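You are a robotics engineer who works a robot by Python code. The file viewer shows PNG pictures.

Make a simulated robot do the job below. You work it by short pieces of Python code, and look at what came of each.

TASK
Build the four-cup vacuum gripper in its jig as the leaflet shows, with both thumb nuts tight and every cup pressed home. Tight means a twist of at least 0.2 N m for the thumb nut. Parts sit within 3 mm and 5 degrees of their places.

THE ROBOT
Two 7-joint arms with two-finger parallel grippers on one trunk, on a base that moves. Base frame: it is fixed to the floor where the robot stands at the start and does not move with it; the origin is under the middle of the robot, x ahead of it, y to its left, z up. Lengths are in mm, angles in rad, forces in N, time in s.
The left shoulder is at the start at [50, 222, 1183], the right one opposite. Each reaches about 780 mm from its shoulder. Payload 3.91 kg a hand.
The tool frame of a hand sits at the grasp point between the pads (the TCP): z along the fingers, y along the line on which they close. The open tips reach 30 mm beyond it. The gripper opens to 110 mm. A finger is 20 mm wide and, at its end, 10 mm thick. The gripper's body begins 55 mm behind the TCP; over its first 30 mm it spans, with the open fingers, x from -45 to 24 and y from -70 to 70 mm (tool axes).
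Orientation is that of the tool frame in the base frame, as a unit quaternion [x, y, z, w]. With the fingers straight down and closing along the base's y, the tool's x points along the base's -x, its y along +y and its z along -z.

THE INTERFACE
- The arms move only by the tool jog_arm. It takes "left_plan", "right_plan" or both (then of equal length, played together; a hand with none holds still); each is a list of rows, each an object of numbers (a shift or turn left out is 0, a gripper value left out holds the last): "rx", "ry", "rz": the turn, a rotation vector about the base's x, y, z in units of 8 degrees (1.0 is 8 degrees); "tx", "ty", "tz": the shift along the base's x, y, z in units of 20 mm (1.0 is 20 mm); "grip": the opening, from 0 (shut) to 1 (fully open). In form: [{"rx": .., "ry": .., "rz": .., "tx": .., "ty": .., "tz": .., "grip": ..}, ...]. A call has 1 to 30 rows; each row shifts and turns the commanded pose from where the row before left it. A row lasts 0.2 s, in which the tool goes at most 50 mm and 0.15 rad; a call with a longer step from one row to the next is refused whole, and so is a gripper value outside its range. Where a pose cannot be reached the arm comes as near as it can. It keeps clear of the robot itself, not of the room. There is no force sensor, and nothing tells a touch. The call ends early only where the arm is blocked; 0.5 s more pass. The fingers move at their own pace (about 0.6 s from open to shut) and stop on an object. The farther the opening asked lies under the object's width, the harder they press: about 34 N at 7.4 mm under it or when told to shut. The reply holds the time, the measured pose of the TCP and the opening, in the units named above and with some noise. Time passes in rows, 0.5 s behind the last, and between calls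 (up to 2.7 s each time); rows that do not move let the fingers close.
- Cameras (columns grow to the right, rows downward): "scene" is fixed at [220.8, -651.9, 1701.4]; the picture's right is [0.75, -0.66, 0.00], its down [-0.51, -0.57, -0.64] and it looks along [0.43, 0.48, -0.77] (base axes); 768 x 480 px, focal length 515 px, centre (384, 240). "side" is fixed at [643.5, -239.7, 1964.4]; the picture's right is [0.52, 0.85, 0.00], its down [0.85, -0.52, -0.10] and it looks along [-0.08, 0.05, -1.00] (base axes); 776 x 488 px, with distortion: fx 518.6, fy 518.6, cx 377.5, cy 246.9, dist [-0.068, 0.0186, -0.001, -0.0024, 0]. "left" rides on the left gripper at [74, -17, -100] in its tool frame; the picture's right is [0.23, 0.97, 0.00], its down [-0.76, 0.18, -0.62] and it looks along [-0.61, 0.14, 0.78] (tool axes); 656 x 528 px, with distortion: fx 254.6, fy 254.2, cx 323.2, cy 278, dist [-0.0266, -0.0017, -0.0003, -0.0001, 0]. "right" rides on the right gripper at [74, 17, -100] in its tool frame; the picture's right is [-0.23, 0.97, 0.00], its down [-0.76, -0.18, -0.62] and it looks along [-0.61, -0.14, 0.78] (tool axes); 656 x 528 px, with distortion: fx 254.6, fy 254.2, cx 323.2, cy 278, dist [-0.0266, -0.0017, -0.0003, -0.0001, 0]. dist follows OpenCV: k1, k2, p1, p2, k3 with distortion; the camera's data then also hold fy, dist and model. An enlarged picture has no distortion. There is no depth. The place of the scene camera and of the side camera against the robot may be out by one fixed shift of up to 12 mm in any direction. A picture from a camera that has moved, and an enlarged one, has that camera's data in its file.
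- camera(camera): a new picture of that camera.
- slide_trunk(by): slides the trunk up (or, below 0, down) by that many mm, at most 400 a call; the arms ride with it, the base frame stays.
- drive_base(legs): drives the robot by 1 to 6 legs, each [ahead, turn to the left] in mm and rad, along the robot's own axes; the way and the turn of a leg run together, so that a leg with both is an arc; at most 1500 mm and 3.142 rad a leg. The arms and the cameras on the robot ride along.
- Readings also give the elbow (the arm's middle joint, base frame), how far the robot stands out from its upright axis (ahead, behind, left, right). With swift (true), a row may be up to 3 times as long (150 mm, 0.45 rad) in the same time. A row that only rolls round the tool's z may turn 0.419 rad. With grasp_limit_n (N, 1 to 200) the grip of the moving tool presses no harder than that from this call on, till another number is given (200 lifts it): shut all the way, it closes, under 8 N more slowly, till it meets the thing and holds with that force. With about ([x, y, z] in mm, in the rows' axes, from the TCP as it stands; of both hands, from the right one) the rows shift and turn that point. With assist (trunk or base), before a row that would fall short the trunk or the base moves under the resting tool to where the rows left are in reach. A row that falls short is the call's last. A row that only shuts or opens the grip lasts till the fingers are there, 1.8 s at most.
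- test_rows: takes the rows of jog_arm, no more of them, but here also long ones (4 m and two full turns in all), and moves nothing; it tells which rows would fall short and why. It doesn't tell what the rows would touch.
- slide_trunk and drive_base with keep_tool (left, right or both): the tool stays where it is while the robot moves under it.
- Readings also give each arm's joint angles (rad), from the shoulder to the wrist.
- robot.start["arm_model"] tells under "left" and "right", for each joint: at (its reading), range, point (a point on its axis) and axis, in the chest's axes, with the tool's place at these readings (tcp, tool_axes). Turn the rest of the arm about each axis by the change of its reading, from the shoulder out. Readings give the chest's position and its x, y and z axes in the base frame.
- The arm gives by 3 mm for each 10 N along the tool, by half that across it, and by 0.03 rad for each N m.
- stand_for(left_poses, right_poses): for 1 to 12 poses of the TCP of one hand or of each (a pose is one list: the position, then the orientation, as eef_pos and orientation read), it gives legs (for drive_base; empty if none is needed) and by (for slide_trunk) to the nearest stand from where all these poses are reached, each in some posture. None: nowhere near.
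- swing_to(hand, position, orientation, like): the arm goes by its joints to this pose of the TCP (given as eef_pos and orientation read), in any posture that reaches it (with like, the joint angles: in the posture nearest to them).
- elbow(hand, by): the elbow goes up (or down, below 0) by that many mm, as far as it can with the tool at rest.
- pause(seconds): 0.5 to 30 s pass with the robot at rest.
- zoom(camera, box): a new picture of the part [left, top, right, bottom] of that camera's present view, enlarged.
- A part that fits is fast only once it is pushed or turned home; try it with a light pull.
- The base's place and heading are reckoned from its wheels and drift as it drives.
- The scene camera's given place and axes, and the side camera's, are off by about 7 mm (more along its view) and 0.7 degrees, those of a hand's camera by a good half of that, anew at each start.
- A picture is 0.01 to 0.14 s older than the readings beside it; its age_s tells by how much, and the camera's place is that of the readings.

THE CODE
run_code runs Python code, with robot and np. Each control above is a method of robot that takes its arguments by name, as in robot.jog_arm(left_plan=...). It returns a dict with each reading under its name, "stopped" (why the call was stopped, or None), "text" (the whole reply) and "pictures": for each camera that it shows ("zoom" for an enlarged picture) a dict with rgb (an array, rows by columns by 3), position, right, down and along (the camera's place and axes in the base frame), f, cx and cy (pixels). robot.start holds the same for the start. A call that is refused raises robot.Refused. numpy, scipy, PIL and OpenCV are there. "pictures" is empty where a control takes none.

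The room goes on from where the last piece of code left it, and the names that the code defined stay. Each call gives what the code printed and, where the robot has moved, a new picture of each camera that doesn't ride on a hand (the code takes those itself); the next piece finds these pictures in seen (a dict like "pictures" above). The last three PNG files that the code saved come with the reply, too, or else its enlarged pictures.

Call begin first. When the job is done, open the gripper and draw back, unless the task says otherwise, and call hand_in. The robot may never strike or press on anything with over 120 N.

Request:
begin()

```text
The code runs in /workdir/runs/start0.
t: 0.0
left_eef_pos: [339.7, -31.7, 1191.7]
left_orientation: [0.0, 1.0, 0.0, 0.0]
left_grip_width: 109.9
left_joint angles: [2.075, 0.161, -1.464, 1.616, 2.084, -1.721, 1.522]
left_elbow: [310.6, 250.6, 1326.5]
right_eef_pos: [321.6, -336.6, 1186.5]
right_orientation: [0.0, 1.0, 0.0, 0.0]
right_grip_width: 110.0
right_joint angles: [-0.108, 2.019, 0.543, 1.99, -0.986, 1.735, -2.525]
right_elbow: [81.2, -486.9, 1319.3]
trunk travel left (down, up): [-425.0, 57.0]
robot x, y, heading: [-0.3, 2.7, 0.003]
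stands out: [388.0, 293.0, 303.0, 559.0]
chest position: [0.3, -0.0, 1183.2]
chest axes: [[1.0, 0.0, 0.0], [0.0, 1.0, 0.0], [0.0, 0.0, 1.0]]
at 0 s; pictures: scene, side
```

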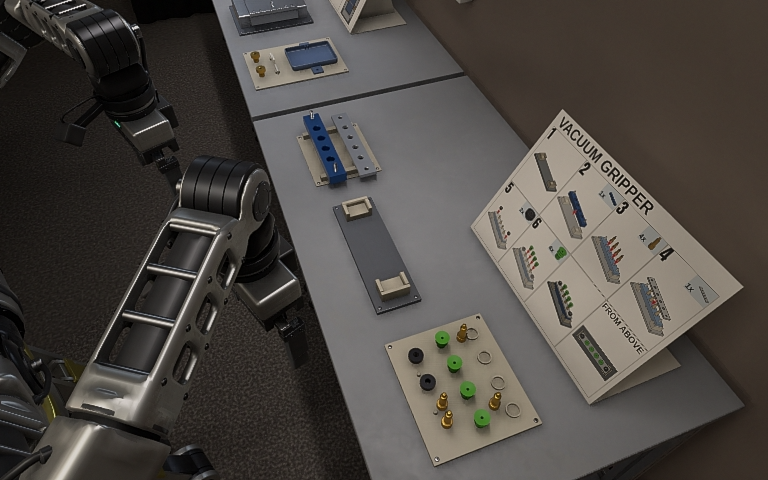

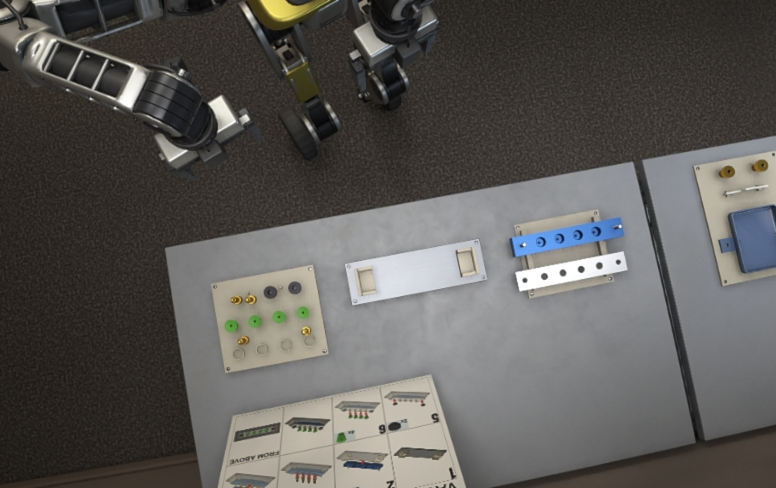

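```python
from PIL import Image
import json
print({k:(v if k not in('pictures',) else None) for k,v in robot.start.items() if k!='text'})
def sv(p,name): Image.fromarray(p['rgb']).save(name)
r=robot.zoom(camera='scene',box=[460,100,760,410]); sv(r['pictures']['zoom'],'a.png')
print({k:v for k,v in r['pictures']['zoom'].items() if k!='rgb'}, r['pictures']['zoom']['rgb'].shape)
r=robot.zoom(camera='scene',box=[470,130,630,300]); sv(r['pictures']['zoom'],'b.png')
r=robot.zoom(camera='scene',box=[580,190,740,350]); sv(r['pictures']['zoom'],'c.png')
```

```text
{'stopped': None, 't': 0.0, 'left_eef_pos': [339.7, -31.7, 1191.7], 'left_orientation': [0.0, 1.0, 0.0, 0.0], 'left_grip_width': 109.9, 'left_joint angles': [2.075, 0.161, -1.464, 1.616, 2.084, -1.721, 1.522], 'left_elbow': [310.6, 250.6, 1326.5], 'right_eef_pos': [321.6, -336.6, 1186.5], 'right_orientation': [0.0, 1.0, 0.0, 0.0], 'right_grip_width': 110.0, 'right_joint angles': [-0.108, 2.019, 0.543, 1.99, -0.986, 1.735, -2.525], 'right_elbow': [81.2, -486.9, 1319.3], 'trunk travel left (down, up)': [-425.0, 57.0], 'robot x, y, heading': [-0.3, 2.7, 0.003], 'stands out': [388.0, 293.0, 303.0, 559.0], 'chest position': [0.3, -0.0, 1183.2], 'chest axes': [[1.0, 0.0, 0.0], [0.0, 1.0, 0.0], [0.0, 0.0, 1.0]], 'pictures': None, 'arm_model': {'left': {'at': [2.07607, 0.16092, -1.46363, 1.61652, 2.0834, -1.72002, 1.52245], 'range': [[-1.15192, 2.96706], [-0.40143, 2.56563], [-2.56563, 2.56563], [0.03491, 2.51327], [-2.86234, 2.86234], [-2.00713, 2.00713], [-3.00197, 3.00197]], 'point': [[50.0, 157.8, 0.0], [50.0, 222.2, 0.0], [127.1, 236.5, 42.7], [308.8, 250.3, 145.6], [330.6, 161.6, 169.0], [340.0, -31.9, 198.1], [340.0, -31.9, 143.1]], 'axis': [[0.0, -1.0, 0.0], [-0.484, 0.0, 0.8751], [-0.8638, -0.1602, -0.4777], [0.4962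, -0.1057, -0.8617], [-0.048, 0.9877, -0.1488], [-0.9988, -0.0486, -0.0001], [-0.0001, 0.0001, 1.0]], 'slides': [False, False, False, False, False, False, False], 'tcp': [340.0, -31.9, 8.1], 'tool_axes': [[-1.0, -0.0003, -0.0001], [-0.0003, 1.0, -0.0001], [0.0001, -0.0001, -1.0]]}, 'right': {'at': [-0.10891, 2.02022, 0.54297, 1.9888, -0.98594, 1.73416, -2.52549], 'range': [[-1.15192, 2.96706], [-0.40143, 2.56563], [-2.56563, 2.56563], [0.03491, 2.51327], [-2.86234, 2.86234], [-2.00713, 2.00713], [-3.00197, 3.00197]], 'point': [[50.0, -157.8, 0.0], [50.0, -222.2, 0.0], [54.2, -302.7, 38.6], [82.1, -485.8, 135.9], [164.4, -447.8, 161.8], [322.1, -336.0, 193.6], [322.1, -336.0, 138.6]], 'axis': [[0.0, -1.0, 0.0], [-0.9941, 0.0, 0.1086], [0.0472, -0.9007, 0.4319], [-0.4299, 0.372, 0.8227], [0.8049, 0.5708, 0.1625], [-0.5785, 0.8157, 0.0], [-0.0001, 0.0, -1.0]], 'slides': [False, False, False, False, False, False, False], 'tcp': [322.0, -336.1, 3.6], 'tool_axes': [[-1.0, -0.0009, 0.0001], [-0.0009, 1.0, 0.0], [-0.0001, 0.0, -1.0]]}}}
{'position': array([ 220.8, -651.9, 1701.4]), 'right': array([ 0.7486, -0.663 ,  0.    ]), 'down': array([-0.5085, -0.5741, -0.6418]), 'along': array([ 0.4255,  0.4804, -0.7669]), 'f': 797.6, 'cx': 173.4, 'cy': 216.8, 'age_s': 0.036} (480, 768, 3)
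at 0 s; pictures: a.png, b.png, c.png
```

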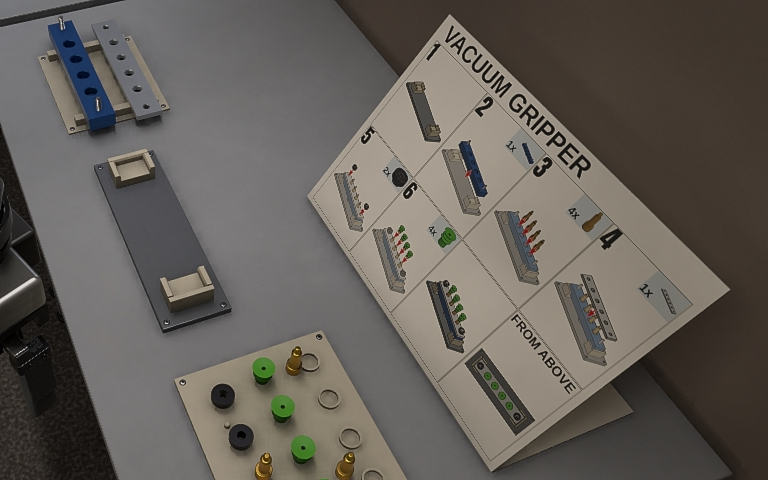

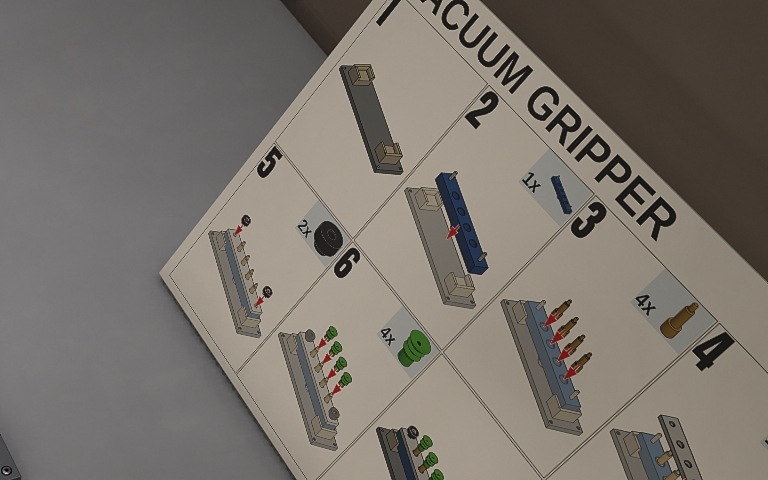

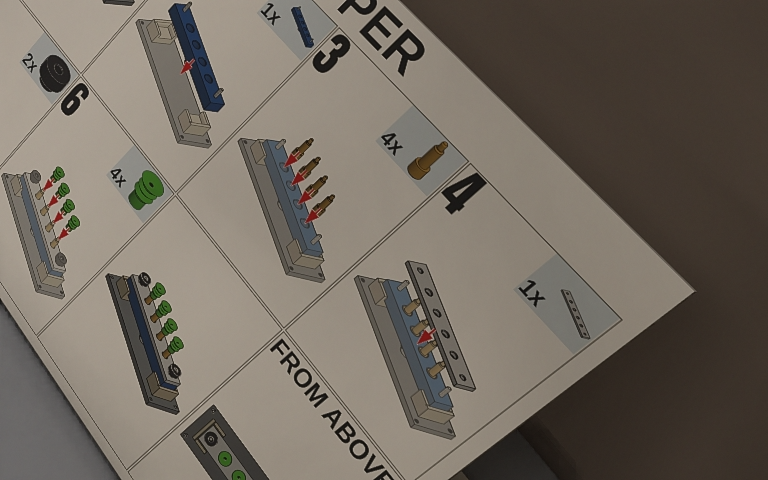

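```python
import cv2
def camray(p,u,v):
    d=np.array(p['along'])+np.array(p['right'])*(u-p['cx'])/p['f']+np.array(p['down'])*(v-p['cy'])/p['f']
    return d
sc=robot.start['pictures']['scene']
print({k:v for k,v in sc.items() if k!='rgb'})
print({k:v for k,v in robot.start['pictures']['side'].items() if k!='rgb'})
# corners of leaflet in scene
C=np.float32([[562,109],[743,287],[590,404],[471,228]])
W,H=2400,1600
Hm=cv2.getPerspectiveTransform(np.float32([[0,0],[W,0],[W,H],[0,H]]),C)
out=np.zeros((H,W,3),np.uint8)
for x0 in range(465,745,70):
  for y0 in range(100,410,60):
    box=[x0-20,y0-5,x0+108,y0+75]
    if box[2]>768: box[0]-=box[2]-768; box[2]=768
    z=robot.zoom(camera='scene',box=box)['pictures']['zoom']
    s=z['f']/sc['f']
    A=np.array([[s,0,z['cx']-s*sc['cx']],[0,s,z['cy']-s*sc['cy']],[0,0,1]])
    w=cv2.warpPerspective(z['rgb'],A@Hm,(W,H),flags=cv2.WARP_INVERSE_MAP|cv2.INTER_LINEAR)
    m=cv2.warpPerspective(np.ones(z['rgb'].shape[:2],np.uint8),A@Hm,(W,H),flags=cv2.WARP_INVERSE_MAP|cv2.INTER_NEAREST)
    m=cv2.erode(m,np.ones((9,9),np.uint8))
    out[m>0]=w[m>0]
out2=np.clip(out.astype(float)*1.45,0,255).astype(np.uint8)
Image.fromarray(out2[:,:1200]).save('a.png');Image.fromarray(out2[:,1200:]).save('b.png')
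```

```text
{'position': array([ 220.8, -651.9, 1701.4]), 'right': array([ 0.7486, -0.663 ,  0.    ]), 'down': array([-0.5085, -0.5741, -0.6418]), 'along': array([ 0.4255,  0.4804, -0.7669]), 'f': 515.1, 'cx': 384.0, 'cy': 240.0, 'age_s': 0.036}
{'position': array([ 643.5, -239.7, 1964.4]), 'right': array([0.5206, 0.8538, 0.    ]), 'down': array([ 0.8498, -0.5182, -0.0969]), 'along': array([-0.0827,  0.0504, -0.9953]), 'f': 518.6, 'cx': 377.5, 'cy': 246.9, 'fy': 518.6, 'dist': array([-0.068 ,  0.0186, -0.001 , -0.0024,  0.    ]), 'model': 'radial', 'age_s': 0.022}
at 0 s; pictures: a.png, b.png
```

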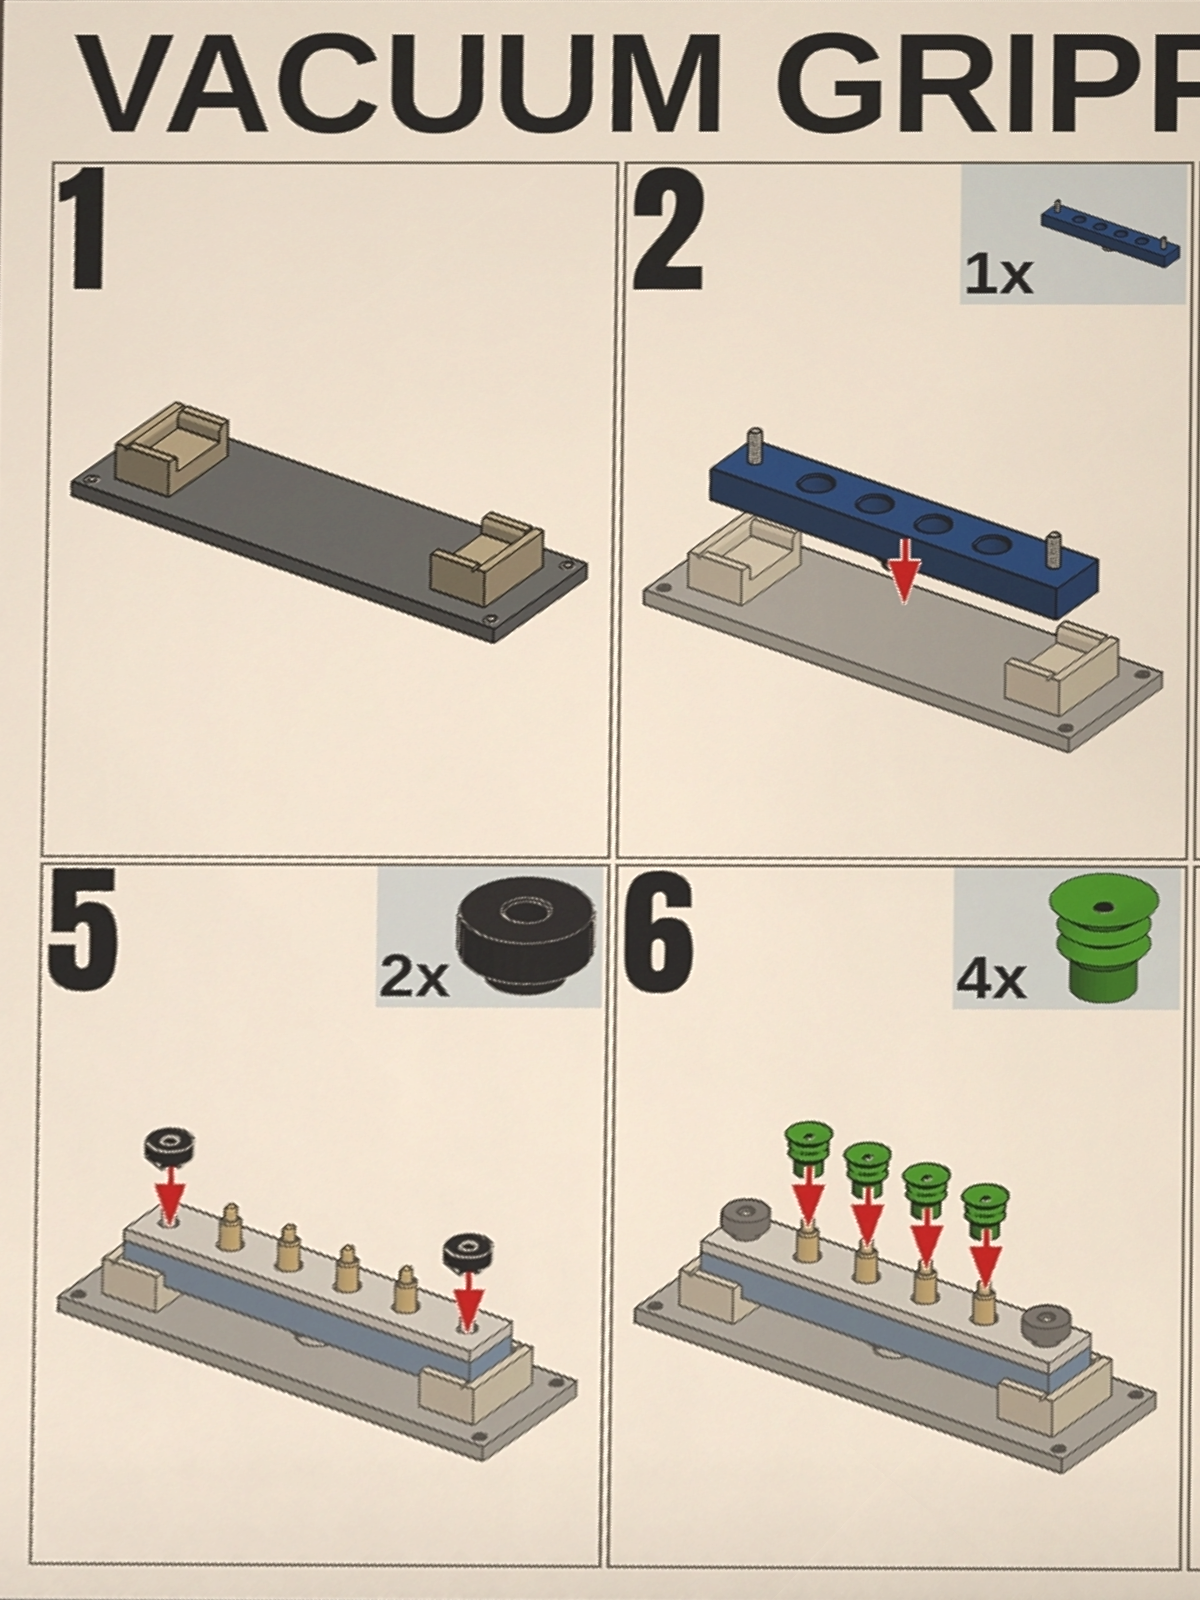

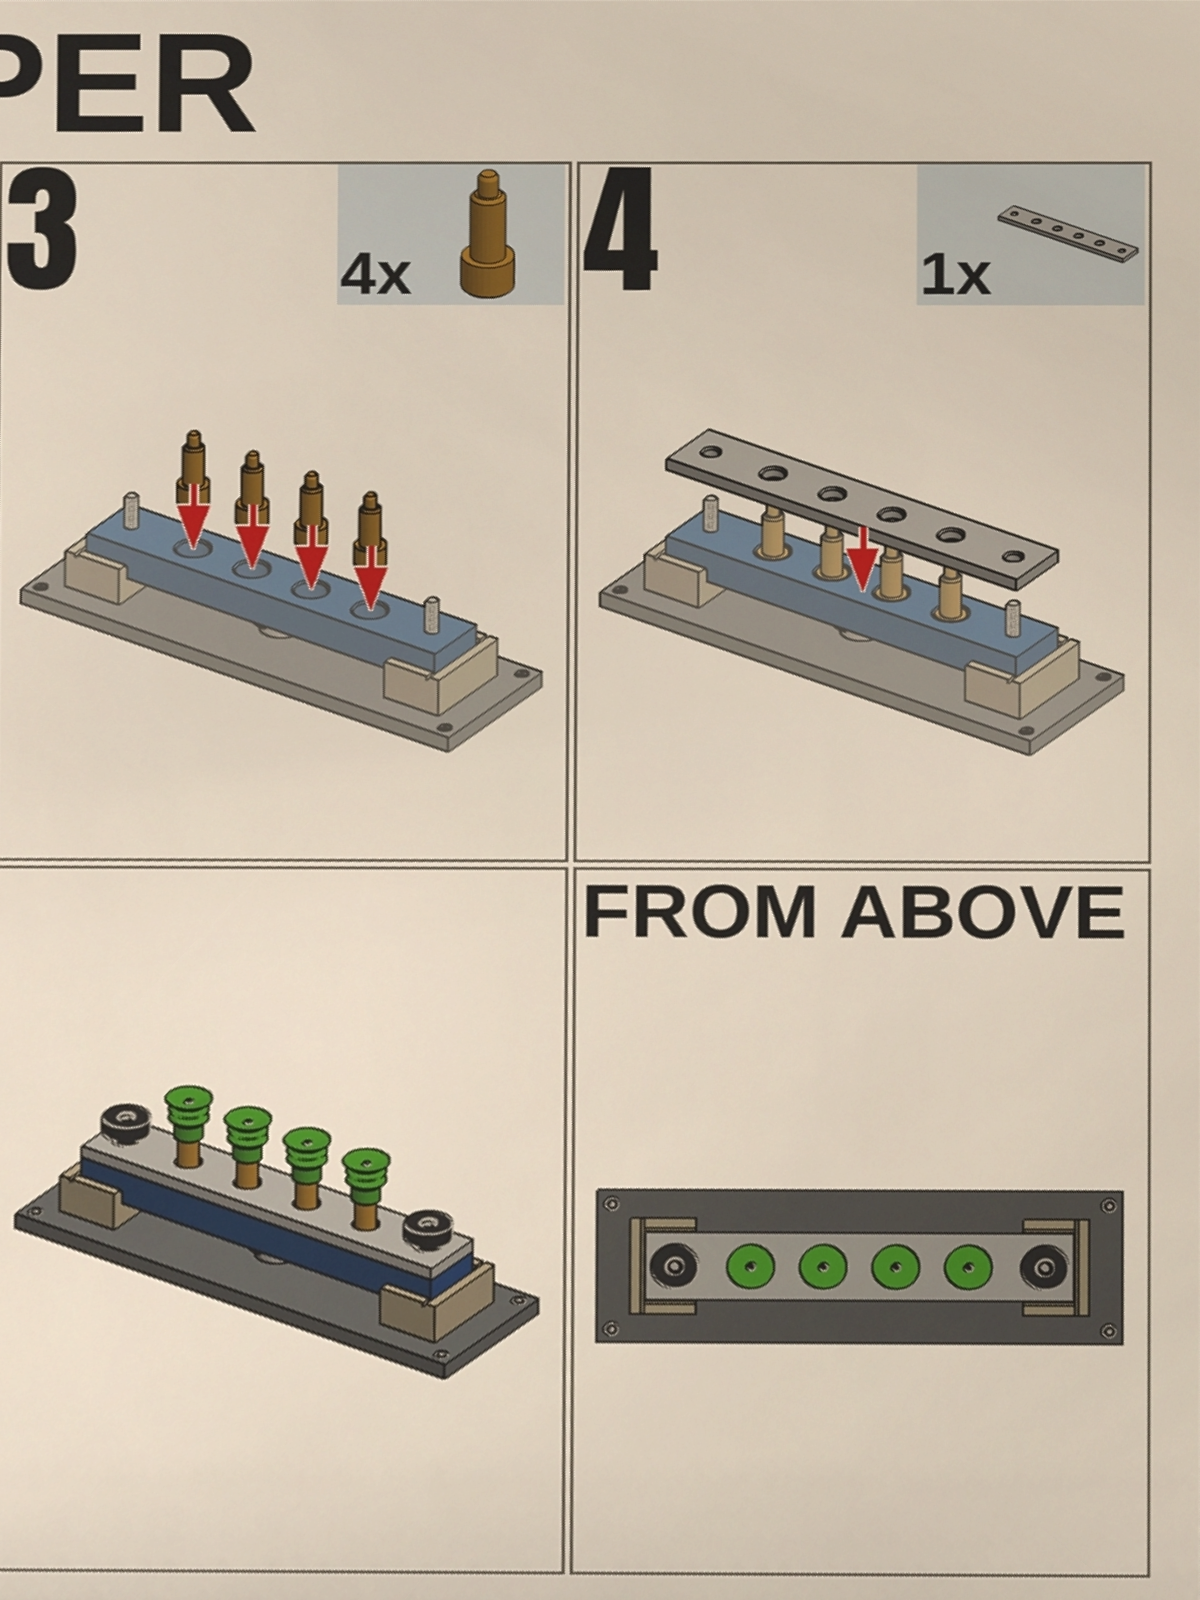

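```python
Z={}
for n,b in dict(a=[190,255,350,380],b=[335,215,495,320],c=[495,195,655,305]).items():
    Z[n]=robot.zoom(camera='side',box=b)['pictures']['zoom']; sv(Z[n],n+'.png'); print({k:v for k,v in Z[n].items() if k!='rgb'})
```

```text
{'position': array([ 643.5, -239.7, 1964.4]), 'right': array([0.5206, 0.8538, 0.    ]), 'down': array([ 0.8498, -0.5182, -0.0969]), 'along': array([-0.0827,  0.0504, -0.9953]), 'f': 1995.1, 'cx': 805.2, 'cy': -31.2, 'age_s': 0.022}
{'position': array([ 643.5, -239.7, 1964.4]), 'right': array([0.5206, 0.8538, 0.    ]), 'down': array([ 0.8498, -0.5182, -0.0969]), 'along': array([-0.0827,  0.0504, -0.9953]), 'f': 2393.0, 'cx': 213.1, 'cy': 147.8, 'age_s': 0.022}
{'position': array([ 643.5, -239.7, 1964.4]), 'right': array([0.5206, 0.8538, 0.    ]), 'down': array([ 0.8498, -0.5182, -0.0969]), 'along': array([-0.0827,  0.0504, -0.9953]), 'f': 2247.4, 'cx': -483.8, 'cy': 228.9, 'age_s': 0.022}
at 0 s; pictures: a.png, b.png, c.png
```

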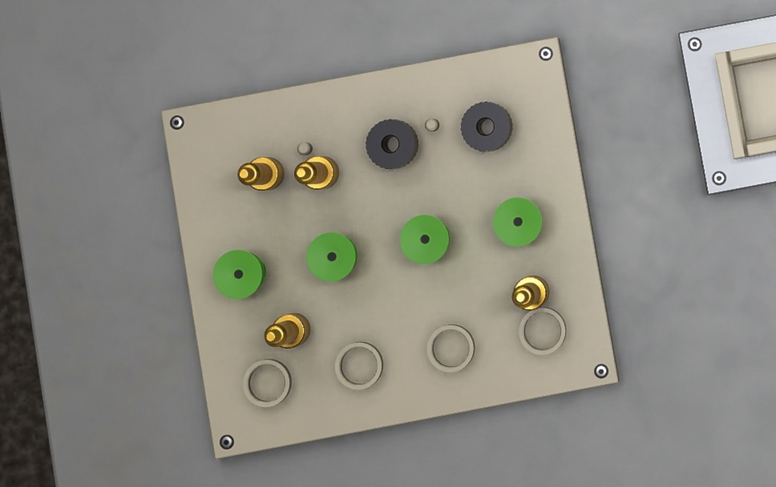

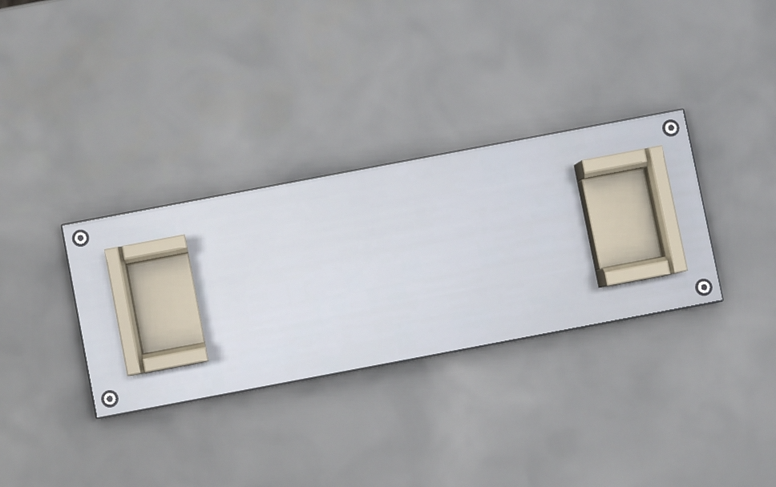

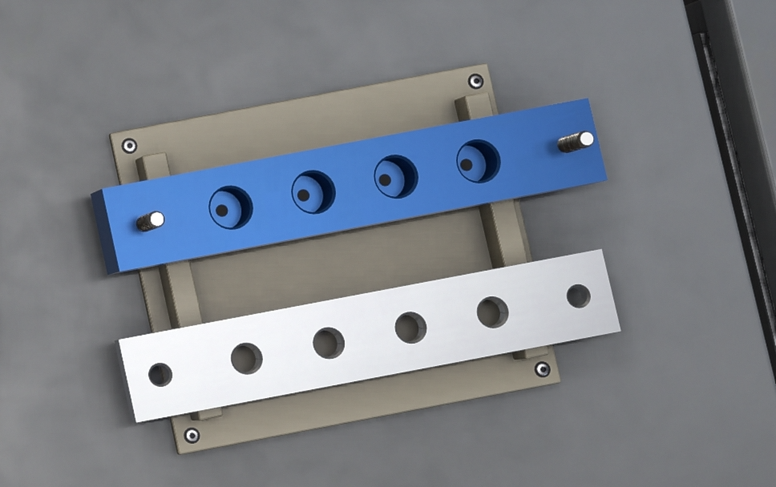

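```python
S={}
for n,b in dict(a=[370,310,560,470],b=[310,190,460,320],c=[280,100,410,195]).items():
    S[n]=robot.zoom(camera='scene',box=b)['pictures']['zoom']; sv(S[n],n+'.png'); print({k:v for k,v in S[n].items() if k!='rgb'})
```

```text
{'position': array([ 220.8, -651.9, 1701.4]), 'right': array([ 0.7486, -0.663 ,  0.    ]), 'down': array([-0.5085, -0.5741, -0.6418]), 'along': array([ 0.4255,  0.4804, -0.7669]), 'f': 1545.3, 'cx': 141.0, 'cy': -210.0, 'age_s': 0.036}
{'position': array([ 220.8, -651.9, 1701.4]), 'right': array([ 0.7486, -0.663 ,  0.    ]), 'down': array([-0.5085, -0.5741, -0.6418]), 'along': array([ 0.4255,  0.4804, -0.7669]), 'f': 1901.9, 'cx': 380.3, 'cy': 184.6, 'age_s': 0.036}
{'position': array([ 220.8, -651.9, 1701.4]), 'right': array([ 0.7486, -0.663 ,  0.    ]), 'down': array([-0.5085, -0.5741, -0.6418]), 'along': array([ 0.4255,  0.4804, -0.7669]), 'f': 2602.6, 'cx': 581.1, 'cy': 707.4, 'age_s': 0.036}
at 0 s; pictures: a.png, b.png, c.png
```

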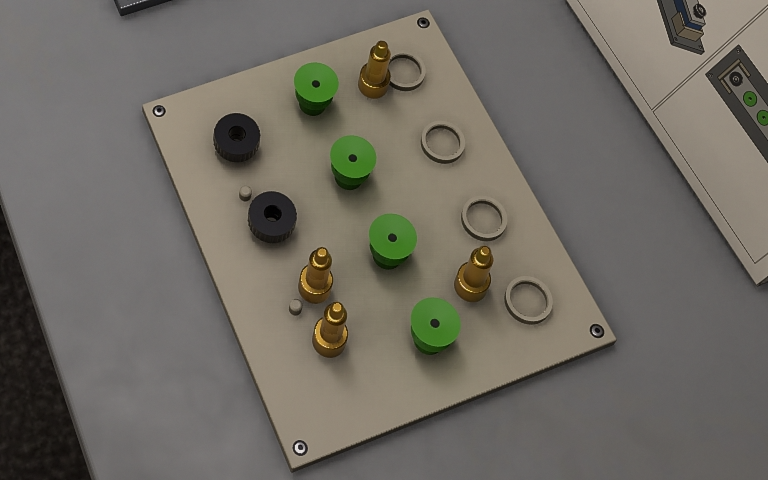

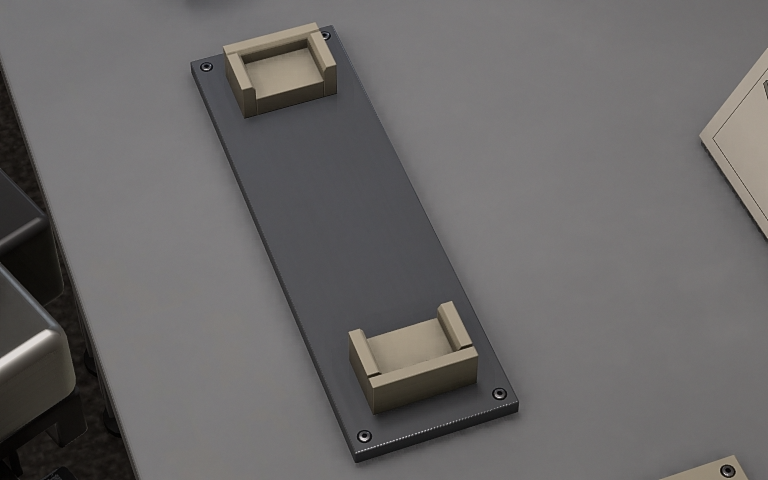

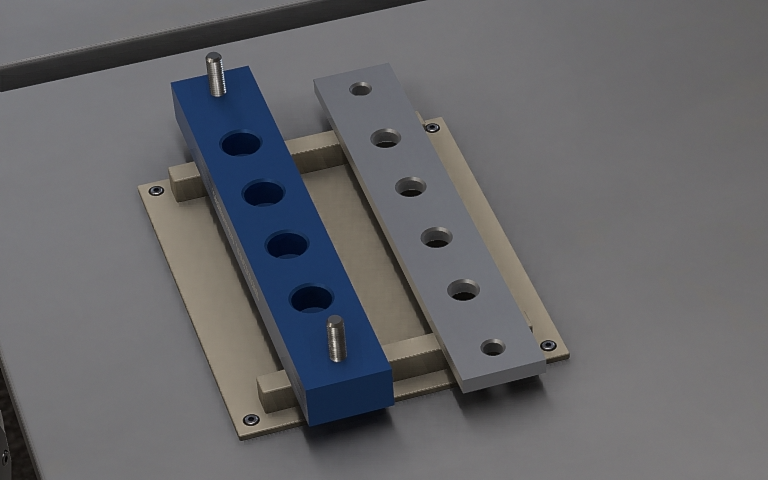

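```python
np.set_printoptions(precision=2,suppress=True,linewidth=160)
def ray(p,u,v):
    x=(u-p['cx'])/p['f']; y=(v-p['cy'])/p.get('fy',p['f'])
    if 'dist' in p and p['dist'] is not None:
        K=np.eye(3); xy=cv2.undistortPoints(np.array([[[x,y]]],float),K,np.array(p['dist'],float))[0,0]; x,y=xy
    d=np.array(p['along'])+np.array(p['right'])*x+np.array(p['down'])*y
    return np.array(p['position'],float),d/np.linalg.norm(d)
def tri(rays):
    A=np.zeros((3,3));b=np.zeros(3)
    for o,d in rays:
        M=np.eye(3)-np.outer(d,d);A+=M;b+=M@o
    X=np.linalg.solve(A,b)
    return X,[np.linalg.norm(np.cross(X-o,d)) for o,d in rays]
def T2(n,a,b,name):
    X,e=tri([ray(Z[n],*a),ray(S[n],*b)]); print(name,X,np.array(e)); return X
T2('a',(177,122),(300,447),'tray screw');T2('a',(545,54),(159,111),'tray screw');T2('a',(601,371),(423,22),'tray screw');T2('a',(226,442),(597,330),'tray screw')
T2('a',(238,274),(435,323),'cup');T2('a',(331,257),(392,238),'cup');T2('a',(424,239),(352,158),'cup');T2('a',(517,222),(315,84),'cup')
T2('a',(391,144),(272,212),'nut');T2('a',(486,126),(237,133),'nut')
T2('a',(244,174),(337,307),'stem');T2('a',(300,173),(322,252),'stem');T2('a',(271,335),(484,251),'stem');T2('a',(521,297),(382,45),'stem')
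T2('b',(80,238),(364,436),'jig screw');T2('b',(110,398),(499,393),'jig screw');T2('b',(670,128),(206,67),'jig screw');T2('b',(704,287),(325,35),'jig screw')
T2('b',(105,249),(372,390),'jig top');T2('b',(128,374),(478,357),'jig top');
T2('c',(157,219),(336,320),'stud');T2('c',(586,139),(214,57),'stud');
T2('c',(231,207),(311,298),'hole');T2('c',(479,161),(240,142),'hole');
T2('c',(160,374),(493,347),'plate hole');T2('c',(578,296),(360,89),'plate hole');
T2('c',(129,146),(251,420),'screw');T2('c',(476,81),(156,190),'screw');T2('c',(542,369),(432,128),'screw');
```

```text
tray screw [ 447.21 -519.06  879.4 ] [0.07 0.07]
tray screw [ 519.84 -329.89  881.65] [0.25 0.25]
tray screw [ 681.86 -391.49  880.8 ] [0.98 0.98]
tray screw [ 609.4  -581.68  878.84] [0.53 0.53]
cup [ 537.84 -525.41  902.69] [0.3 0.3]
cup [ 555.59 -478.96  902.91] [0.14 0.14]
cup [ 573.14 -432.24  904.03] [0.26 0.26]
cup [ 591.   -385.83  904.22] [0.25 0.25]
nut [ 519.96 -423.23  896.07] [0.12 0.12]
nut [ 538.41 -375.41  896.18] [0.57 0.57]
stem [ 497.23 -490.66  926.68] [0.07 0.07]
stem [ 512.06 -465.4   927.99] [0.1 0.1]
stem [ 576.19 -520.37  926.18] [0.7 0.7]
stem [ 626.62 -400.89  927.32] [0.95 0.95]
jig screw [ 557.85 -258.08  884.55] [0.59 0.59]
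jig screw [ 626.7  -284.01  884.08] [1. 1.]
jig screw [654.99  -4.73 886.62] [1.38 1.38]
jig screw [724.11 -30.73 886.61] [2.02 2.02]
jig top [ 569.58 -250.85  906.34] [0.67 0.67]
jig top [ 622.41 -271.13  906.6 ] [1.31 1.31]
stud [709.05  64.2  938.11] [2.22 2.22]
stud [781.03 252.18 939.08] [2.7 2.7]
hole [723.6  103.38 916.67] [2.07 2.07]
hole [766.02 213.93 918.1 ] [2.28 2.28]
plate hole [773.71  35.93 902.59] [2.28 2.28]
plate hole [845.76 224.03 903.91] [2.65 2.65]
screw [675.25  89.21 881.44] [1.74 1.74]
screw [736.74 249.54 883.33] [2.39 2.39]
screw [870.26 199.14 881.78] [2.84 2.84]
at 0 s; pictures: none, as the robot has not moved
```

```python
def onz(p,u,v,z):
    o,d=ray(p,u,v); return o+d*(z-o[2])/d[2]
sd=robot.start['pictures']['side']
for px in [(165,247),(633,162),(695,441),(643,160)]: 
    X=onz(sd,*px,876); print(px,X, X[0]*.934-X[1]*.358, X[0]*.358+X[1]*.934)
for px in [(313,157),(330,130),(395,105)]: print(px,onz(sd,*px,80))
L=robot.camera(camera='left')['pictures']['left']; R=robot.camera(camera='right')['pictures']['right']
sv(L,'a.png');sv(R,'b.png');print({k:v for k,v in R.items() if k!='rgb'})
sv(robot.zoom(camera='side',box=[130,0,450,200])['pictures']['zoom'],'c.png')
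```

```text
(165, 247) [ 318.24 -570.48  876.  ] 501.46793100357 -418.8952051061316
(633, 162) [685.33 390.   876.  ] 500.4756407095492 609.6062417814798
(695, 441) [1253.57  173.64  876.  ] 1108.6748279742078 610.9609869576128
(643, 160) [693.27 412.07 876.  ] 499.98798011333906 633.065380572847
(313, 157) [  75.14 -174.07   80.  ]
(330, 130) [ 19.06 -66.98  80.  ]
(395, 105) [ 62.79 192.03  80.  ]
{'position': array([ 248.5, -320. , 1288.7]), 'right': array([0.23, 0.97, 0.  ]), 'down': array([ 0.76, -0.18,  0.62]), 'along': array([ 0.61, -0.14, -0.78]), 'f': 254.6, 'cx': 323.2, 'cy': 278.0, 'fy': 254.2, 'dist': array([-0.03, -0.  , -0.  , -0.  ,  0.  ]), 'model': 'radial', 'age_s': 0.023}
at 0 s; pictures: a.png, b.png, c.png
```

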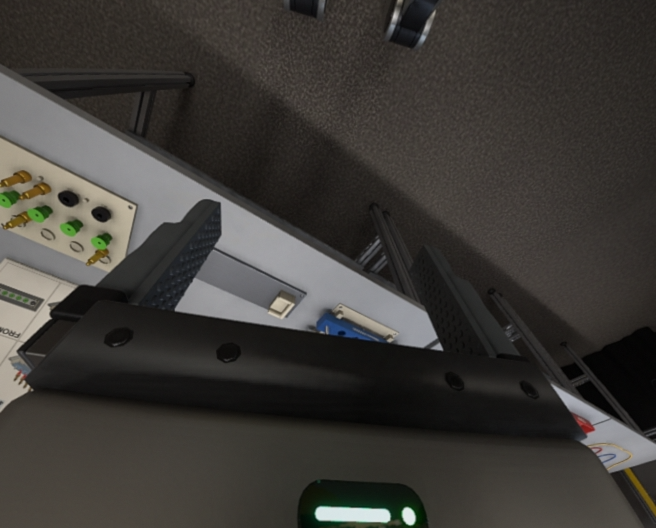

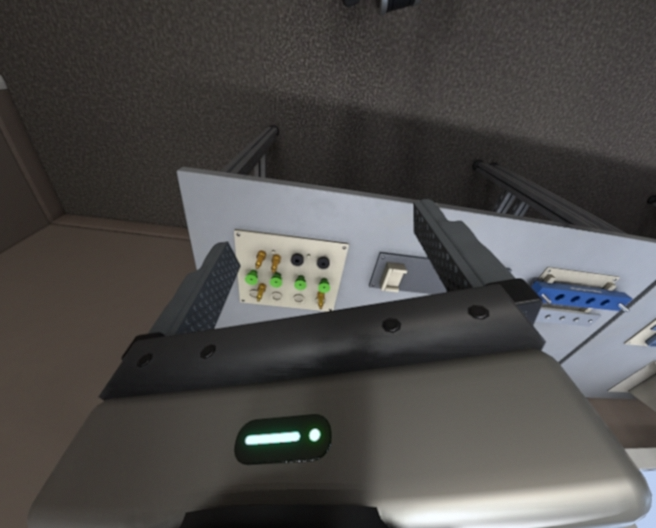

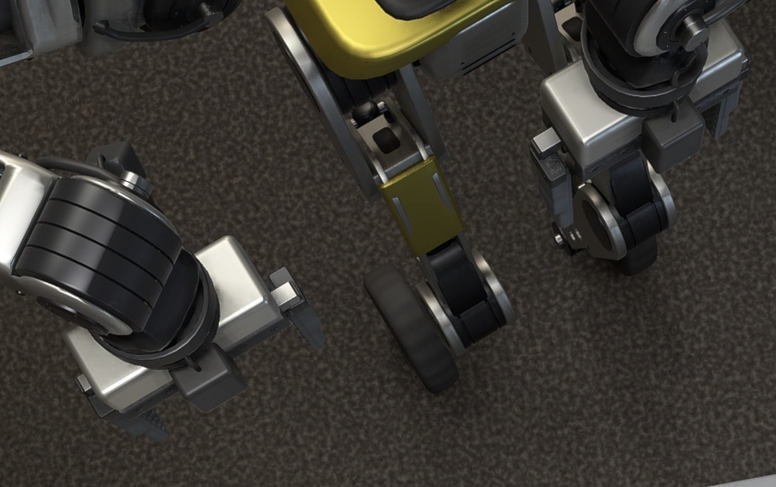

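```python
def show(r):
    for k in r:
        if k not in('text','pictures','arm_model'): print(k,r[k])
u,v=190,180
x,y=u*.934+v*.358,-u*.358+v*.934
h=np.arctan2(y-2.7,x); d=np.hypot(x,y-2.7)
r=robot.drive_base(legs=[[0,float(h-0.003)],[float(d),0],[0,float(-0.366-h)]])
show(r)
```

```text
stopped None
t 5.3
left_eef_pos [544.4, -58.4, 1191.9]
left_orientation [0.186, 0.983, 0.0, 0.001]
left_grip_width 109.9
left_joint angles [2.075, 0.161, -1.463, 1.616, 2.082, -1.721, 1.522]
left_elbow [619.5, 216.4, 1327.4]
right_eef_pos [418.2, -334.9, 1187.8]
right_orientation [0.186, 0.983, 0.0, -0.001]
right_grip_width 110.0
right_joint angles [-0.108, 2.021, 0.543, 1.988, -0.986, 1.735, -2.525]
right_elbow [139.0, -384.3, 1319.6]
trunk travel left (down, up) [-425.0, 57.0]
robot x, y, heading [241.3, 95.3, -0.37]
stands out [388.0, 293.0, 303.0, 559.0]
chest position [241.5, 94.8, 1184.1]
chest axes [[0.9309, -0.3653, 0.0001], [0.3653, 0.9309, 0.0001], [-0.0002, -0.0001, 1.0]]
at 5 s; pictures: scene, side
```

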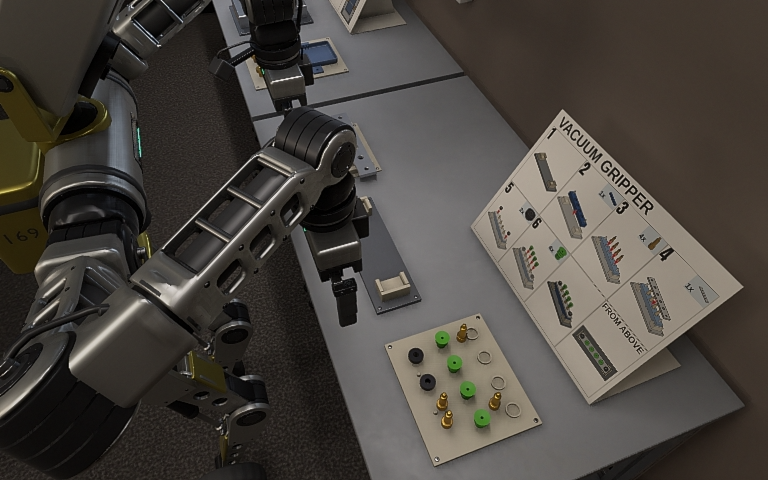

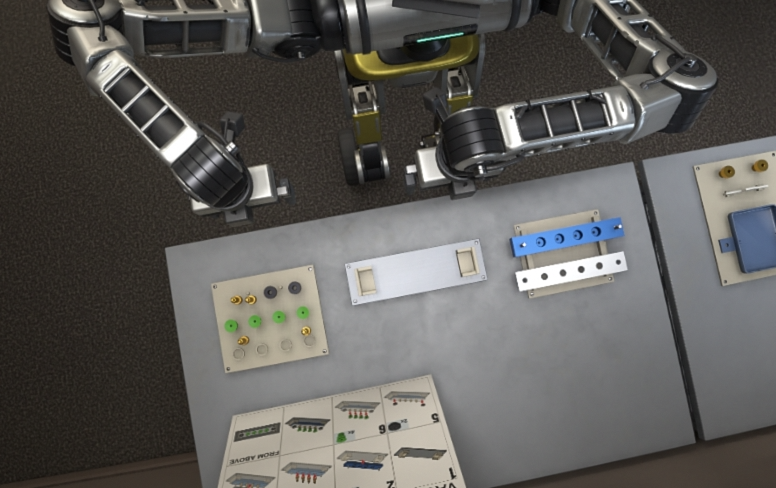

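```python
from scipy.spatial.transform import Rotation as Ro
TH=-0.366
RT=Ro.from_euler('z',TH).as_matrix()   # table frame -> base
def B(p): return RT@np.array(p,float)
def Tb(p): return RT.T@np.array(p,float)
R0=Ro.from_quat([0,1,0,0]).as_matrix()
def Rdown(yaw=0,pitch=0,roll=0):
    # yaw deg about z in table frame; pitch about v; roll about u
    return RT@Ro.from_euler('y',pitch,degrees=True).as_matrix()@Ro.from_euler('x',roll,degrees=True).as_matrix()@Ro.from_euler('z',yaw,degrees=True).as_matrix()@R0
last={}
def upd(r):
    last.clear(); last.update(r); return r
def meas(h,r=None):
    r=r or last
    return np.array(r[h+'_eef_pos'],float),Ro.from_quat(r[h+'_orientation']).as_matrix()
for i in range(6):
    r=upd(robot.pause(seconds=0.5)); print(r['left_eef_pos'],r['right_eef_pos'],r['right_orientation'],r['chest position'],r['robot x, y, heading'])
r=robot.camera(camera='right'); print(r.keys()); 
np.set_printoptions(precision=4)
print({k:v for k,v in r['pictures']['right'].items() if k!='rgb'})
np.set_printoptions(precision=2)
def q(R): return Ro.from_matrix(R).as_quat().tolist()
def P(p,yaw=0): return B(p).tolist()+q(Rdown(yaw))
print(robot.stand_for(right_poses=[P([729,-150,930]),P([724,-280,930]),P([640,-280,930]),P([650,195,930]),P([650,195,1030]),P([650,-5,930])],left_poses=[P([650,94,930]),P([640,408,930]),P([710,408,930])])['text'])
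```

```text
[544.6, -58.4, 1191.8] [418.2, -334.9, 1187.8] [0.186, 0.983, 0.0, -0.001] [241.6, 94.9, 1184.1] [241.3, 95.3, -0.37]
[544.5, -58.4, 1191.8] [418.2, -334.9, 1187.8] [0.186, 0.983, 0.0, -0.001] [241.6, 94.9, 1184.1] [241.3, 95.3, -0.37]
[544.5, -58.4, 1191.8] [418.2, -334.9, 1187.8] [0.186, 0.983, 0.0, -0.001] [241.6, 94.9, 1184.1] [241.3, 95.3, -0.37]
[544.5, -58.4, 1191.8] [418.2, -334.9, 1187.8] [0.186, 0.983, 0.0, -0.001] [241.6, 94.9, 1184.1] [241.3, 95.3, -0.37]
[544.5, -58.4, 1191.8] [418.2, -334.9, 1187.8] [0.186, 0.983, 0.0, -0.001] [241.6, 94.9, 1184.1] [241.3, 95.3, -0.37]
[544.5, -58.4, 1191.8] [418.2, -334.9, 1187.8] [0.186, 0.983, 0.0, -0.001] [241.6, 94.9, 1184.1] [241.3, 95.3, -0.37]
dict_keys(['stopped', 'text', 'taken', 'pictures'])
{'position': array([ 355. , -293.6, 1288.9]), 'right': array([0.5668, 0.8239, 0.0002]), 'down': array([ 0.6442, -0.4434,  0.6232]), 'along': array([ 0.5135, -0.3531, -0.7821]), 'f': 254.6, 'cx': 323.2, 'cy': 278.0, 'fy': 254.2, 'dist': array([-0.0266, -0.0017, -0.0003, -0.0001,  0.    ]), 'model': 'radial', 'age_s': 0.046}
legs: []
by: 0.0
at 8 s; pictures: scene, side
```

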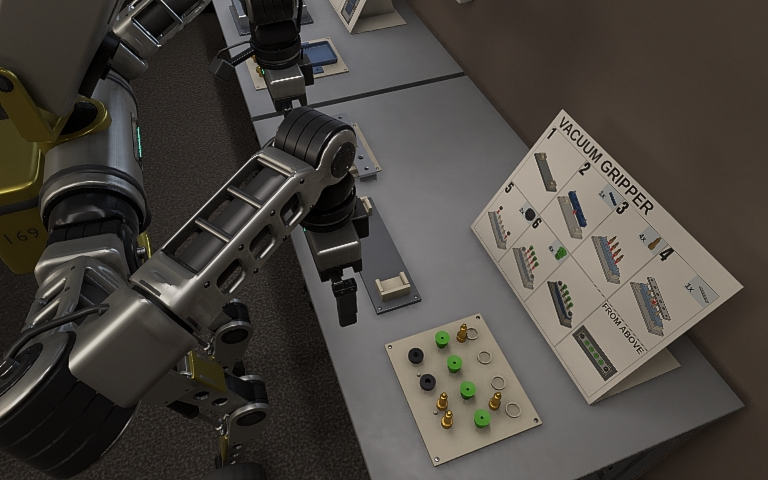

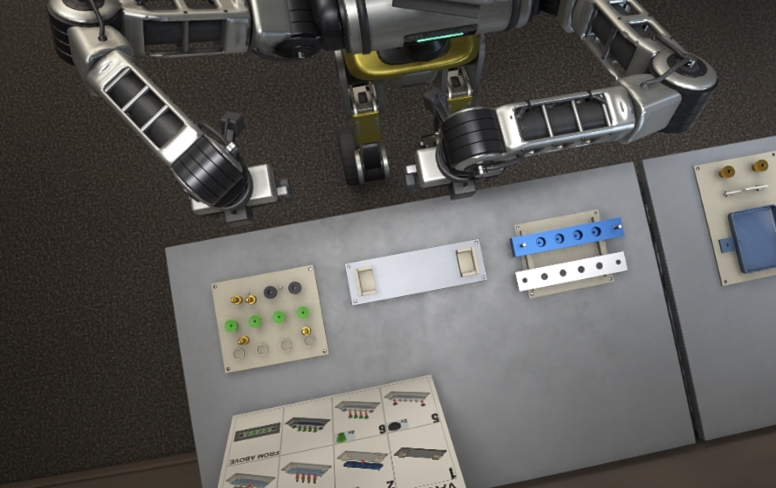

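```python
cmd={h:list(meas(h)) for h in('left','right')}
grip={'left':1.0,'right':1.0}
def rows_to(p0,R0_,p1,R1,step=30,rstep=0.12,n=None):
    dp=p1-p0; rv=Ro.from_matrix(R1@R0_.T).as_rotvec()
    if n is None: n=max(1,int(np.ceil(np.linalg.norm(dp)/step-1e-9)),int(np.ceil(np.linalg.norm(rv)/rstep-1e-9)))
    d=dp/n/20; a=np.degrees(rv)/n/8
    return [dict(tx=float(d[0]),ty=float(d[1]),tz=float(d[2]),rx=float(a[0]),ry=float(a[1]),rz=float(a[2])) for i in range(n)]
def rep(h):
    p,R=meas(h); pc,Rc=cmd[h]
    return f"{h} T{Tb(p)} err{Tb(p-pc)} rerr{np.degrees(Tb(Ro.from_matrix(R@Rc.T).as_rotvec()))} w={last[h+'_grip_width']} q={last[h+'_joint angles']} t={last['t']}"
def jog(h,rows,**kw):
    for i in range(0,len(rows),30):
        ch=rows[i:i+30]
        r=upd(robot.jog_arm(**{h+'_plan':ch},**kw))
        for w in ch:
            cmd[h][0]=cmd[h][0]+20*np.array([w.get('tx',0),w.get('ty',0),w.get('tz',0)])
            cmd[h][1]=Ro.from_rotvec(np.radians(8*np.array([w.get('rx',0),w.get('ry',0),w.get('rz',0)]))).as_matrix()@cmd[h][1]
            if 'grip' in w: grip[h]=w['grip']
        if r['stopped']:
            print('STOPPED',r['stopped'],rep(h)); cmd[h]=list(meas(h)); raise RuntimeError('stopped')
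    return r
def go(h,p=None,R=None,step=30,rstep=0.12,v=True,**kw):
    p1=cmd[h][0] if p is None else B(p); R1=cmd[h][1] if R is None else R
    r=jog(h,rows_to(cmd[h][0],cmd[h][1],p1,R1,step,rstep),**kw)
    if v: print(rep(h))
    return r
def setgrip(h,w,v=True,**kw):
    r=jog(h,[dict(grip=float(np.clip(w/110,0,1)))],**kw)
    if v: print(rep(h))
r=go('left',[630,400,1190],Rdown(0)); print(r['text'])
go('left',[630,400,1050],Rdown(0))
go('right',[640,-220,1050],Rdown(0))
L=robot.camera(camera='left')['pictures']['left']; R=robot.camera(camera='right')['pictures']['right']
sv(L,'a.png');sv(R,'b.png')
```

```text
left T[ 630.51  400.26 1190.1 ] err[0.51 0.26 0.1 ] rerr[-0.25  0.07 -0.12] w=109.9 q=[2.093, 0.805, -1.646, 1.606, 1.955, -1.854, 0.852] t=10.8
t: 10.8
left_eef_pos: [732.0, 148.1, 1190.1]
left_orientation: [0.183, 0.983, -0.002, -0.001]
left_grip_width: 109.9
left_joint angles: [2.093, 0.805, -1.646, 1.606, 1.955, -1.854, 0.852]
left_elbow: [621.6, 399.6, 1290.6]
right_eef_pos: [418.2, -334.9, 1187.9]
right_orientation: [0.186, 0.983, 0.0, -0.001]
right_grip_width: 110.0
right_joint angles: [-0.106, 2.021, 0.545, 1.986, -0.984, 1.737, -2.527]
right_elbow: [139.0, -384.3, 1319.6]
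left joints allow a turn about the tool's z of: [3.84, -2.269]
trunk travel left (down, up): [-425.0, 57.0]
robot x, y, heading: [241.3, 95.3, -0.37]
stands out: [487.0, 293.0, 487.0, 559.0]
chest position: [240.7, 94.3, 1182.3]
chest axes: [[0.9308, -0.3656, 0.0], [0.3656, 0.9308, 0.0], [0.0, 0.0, 1.0]]
left T[ 631.21  399.56 1049.2 ] err[ 1.21 -0.44 -0.8 ] rerr[-0.13  0.09 -0.12] w=109.9 q=[1.854, 0.895, -1.751, 1.812, 1.754, -1.571, 0.908] t=12.1
right T[ 640.34 -220.54 1047.3 ] err[ 0.34 -0.54 -2.7 ] rerr[-0.09 -0.13  0.12] w=110.0 q=[-0.716, 2.182, 0.522, 1.585, -1.112, 1.3, -2.838] t=14.0
at 14 s; pictures: scene, side, a.png, b.png
```

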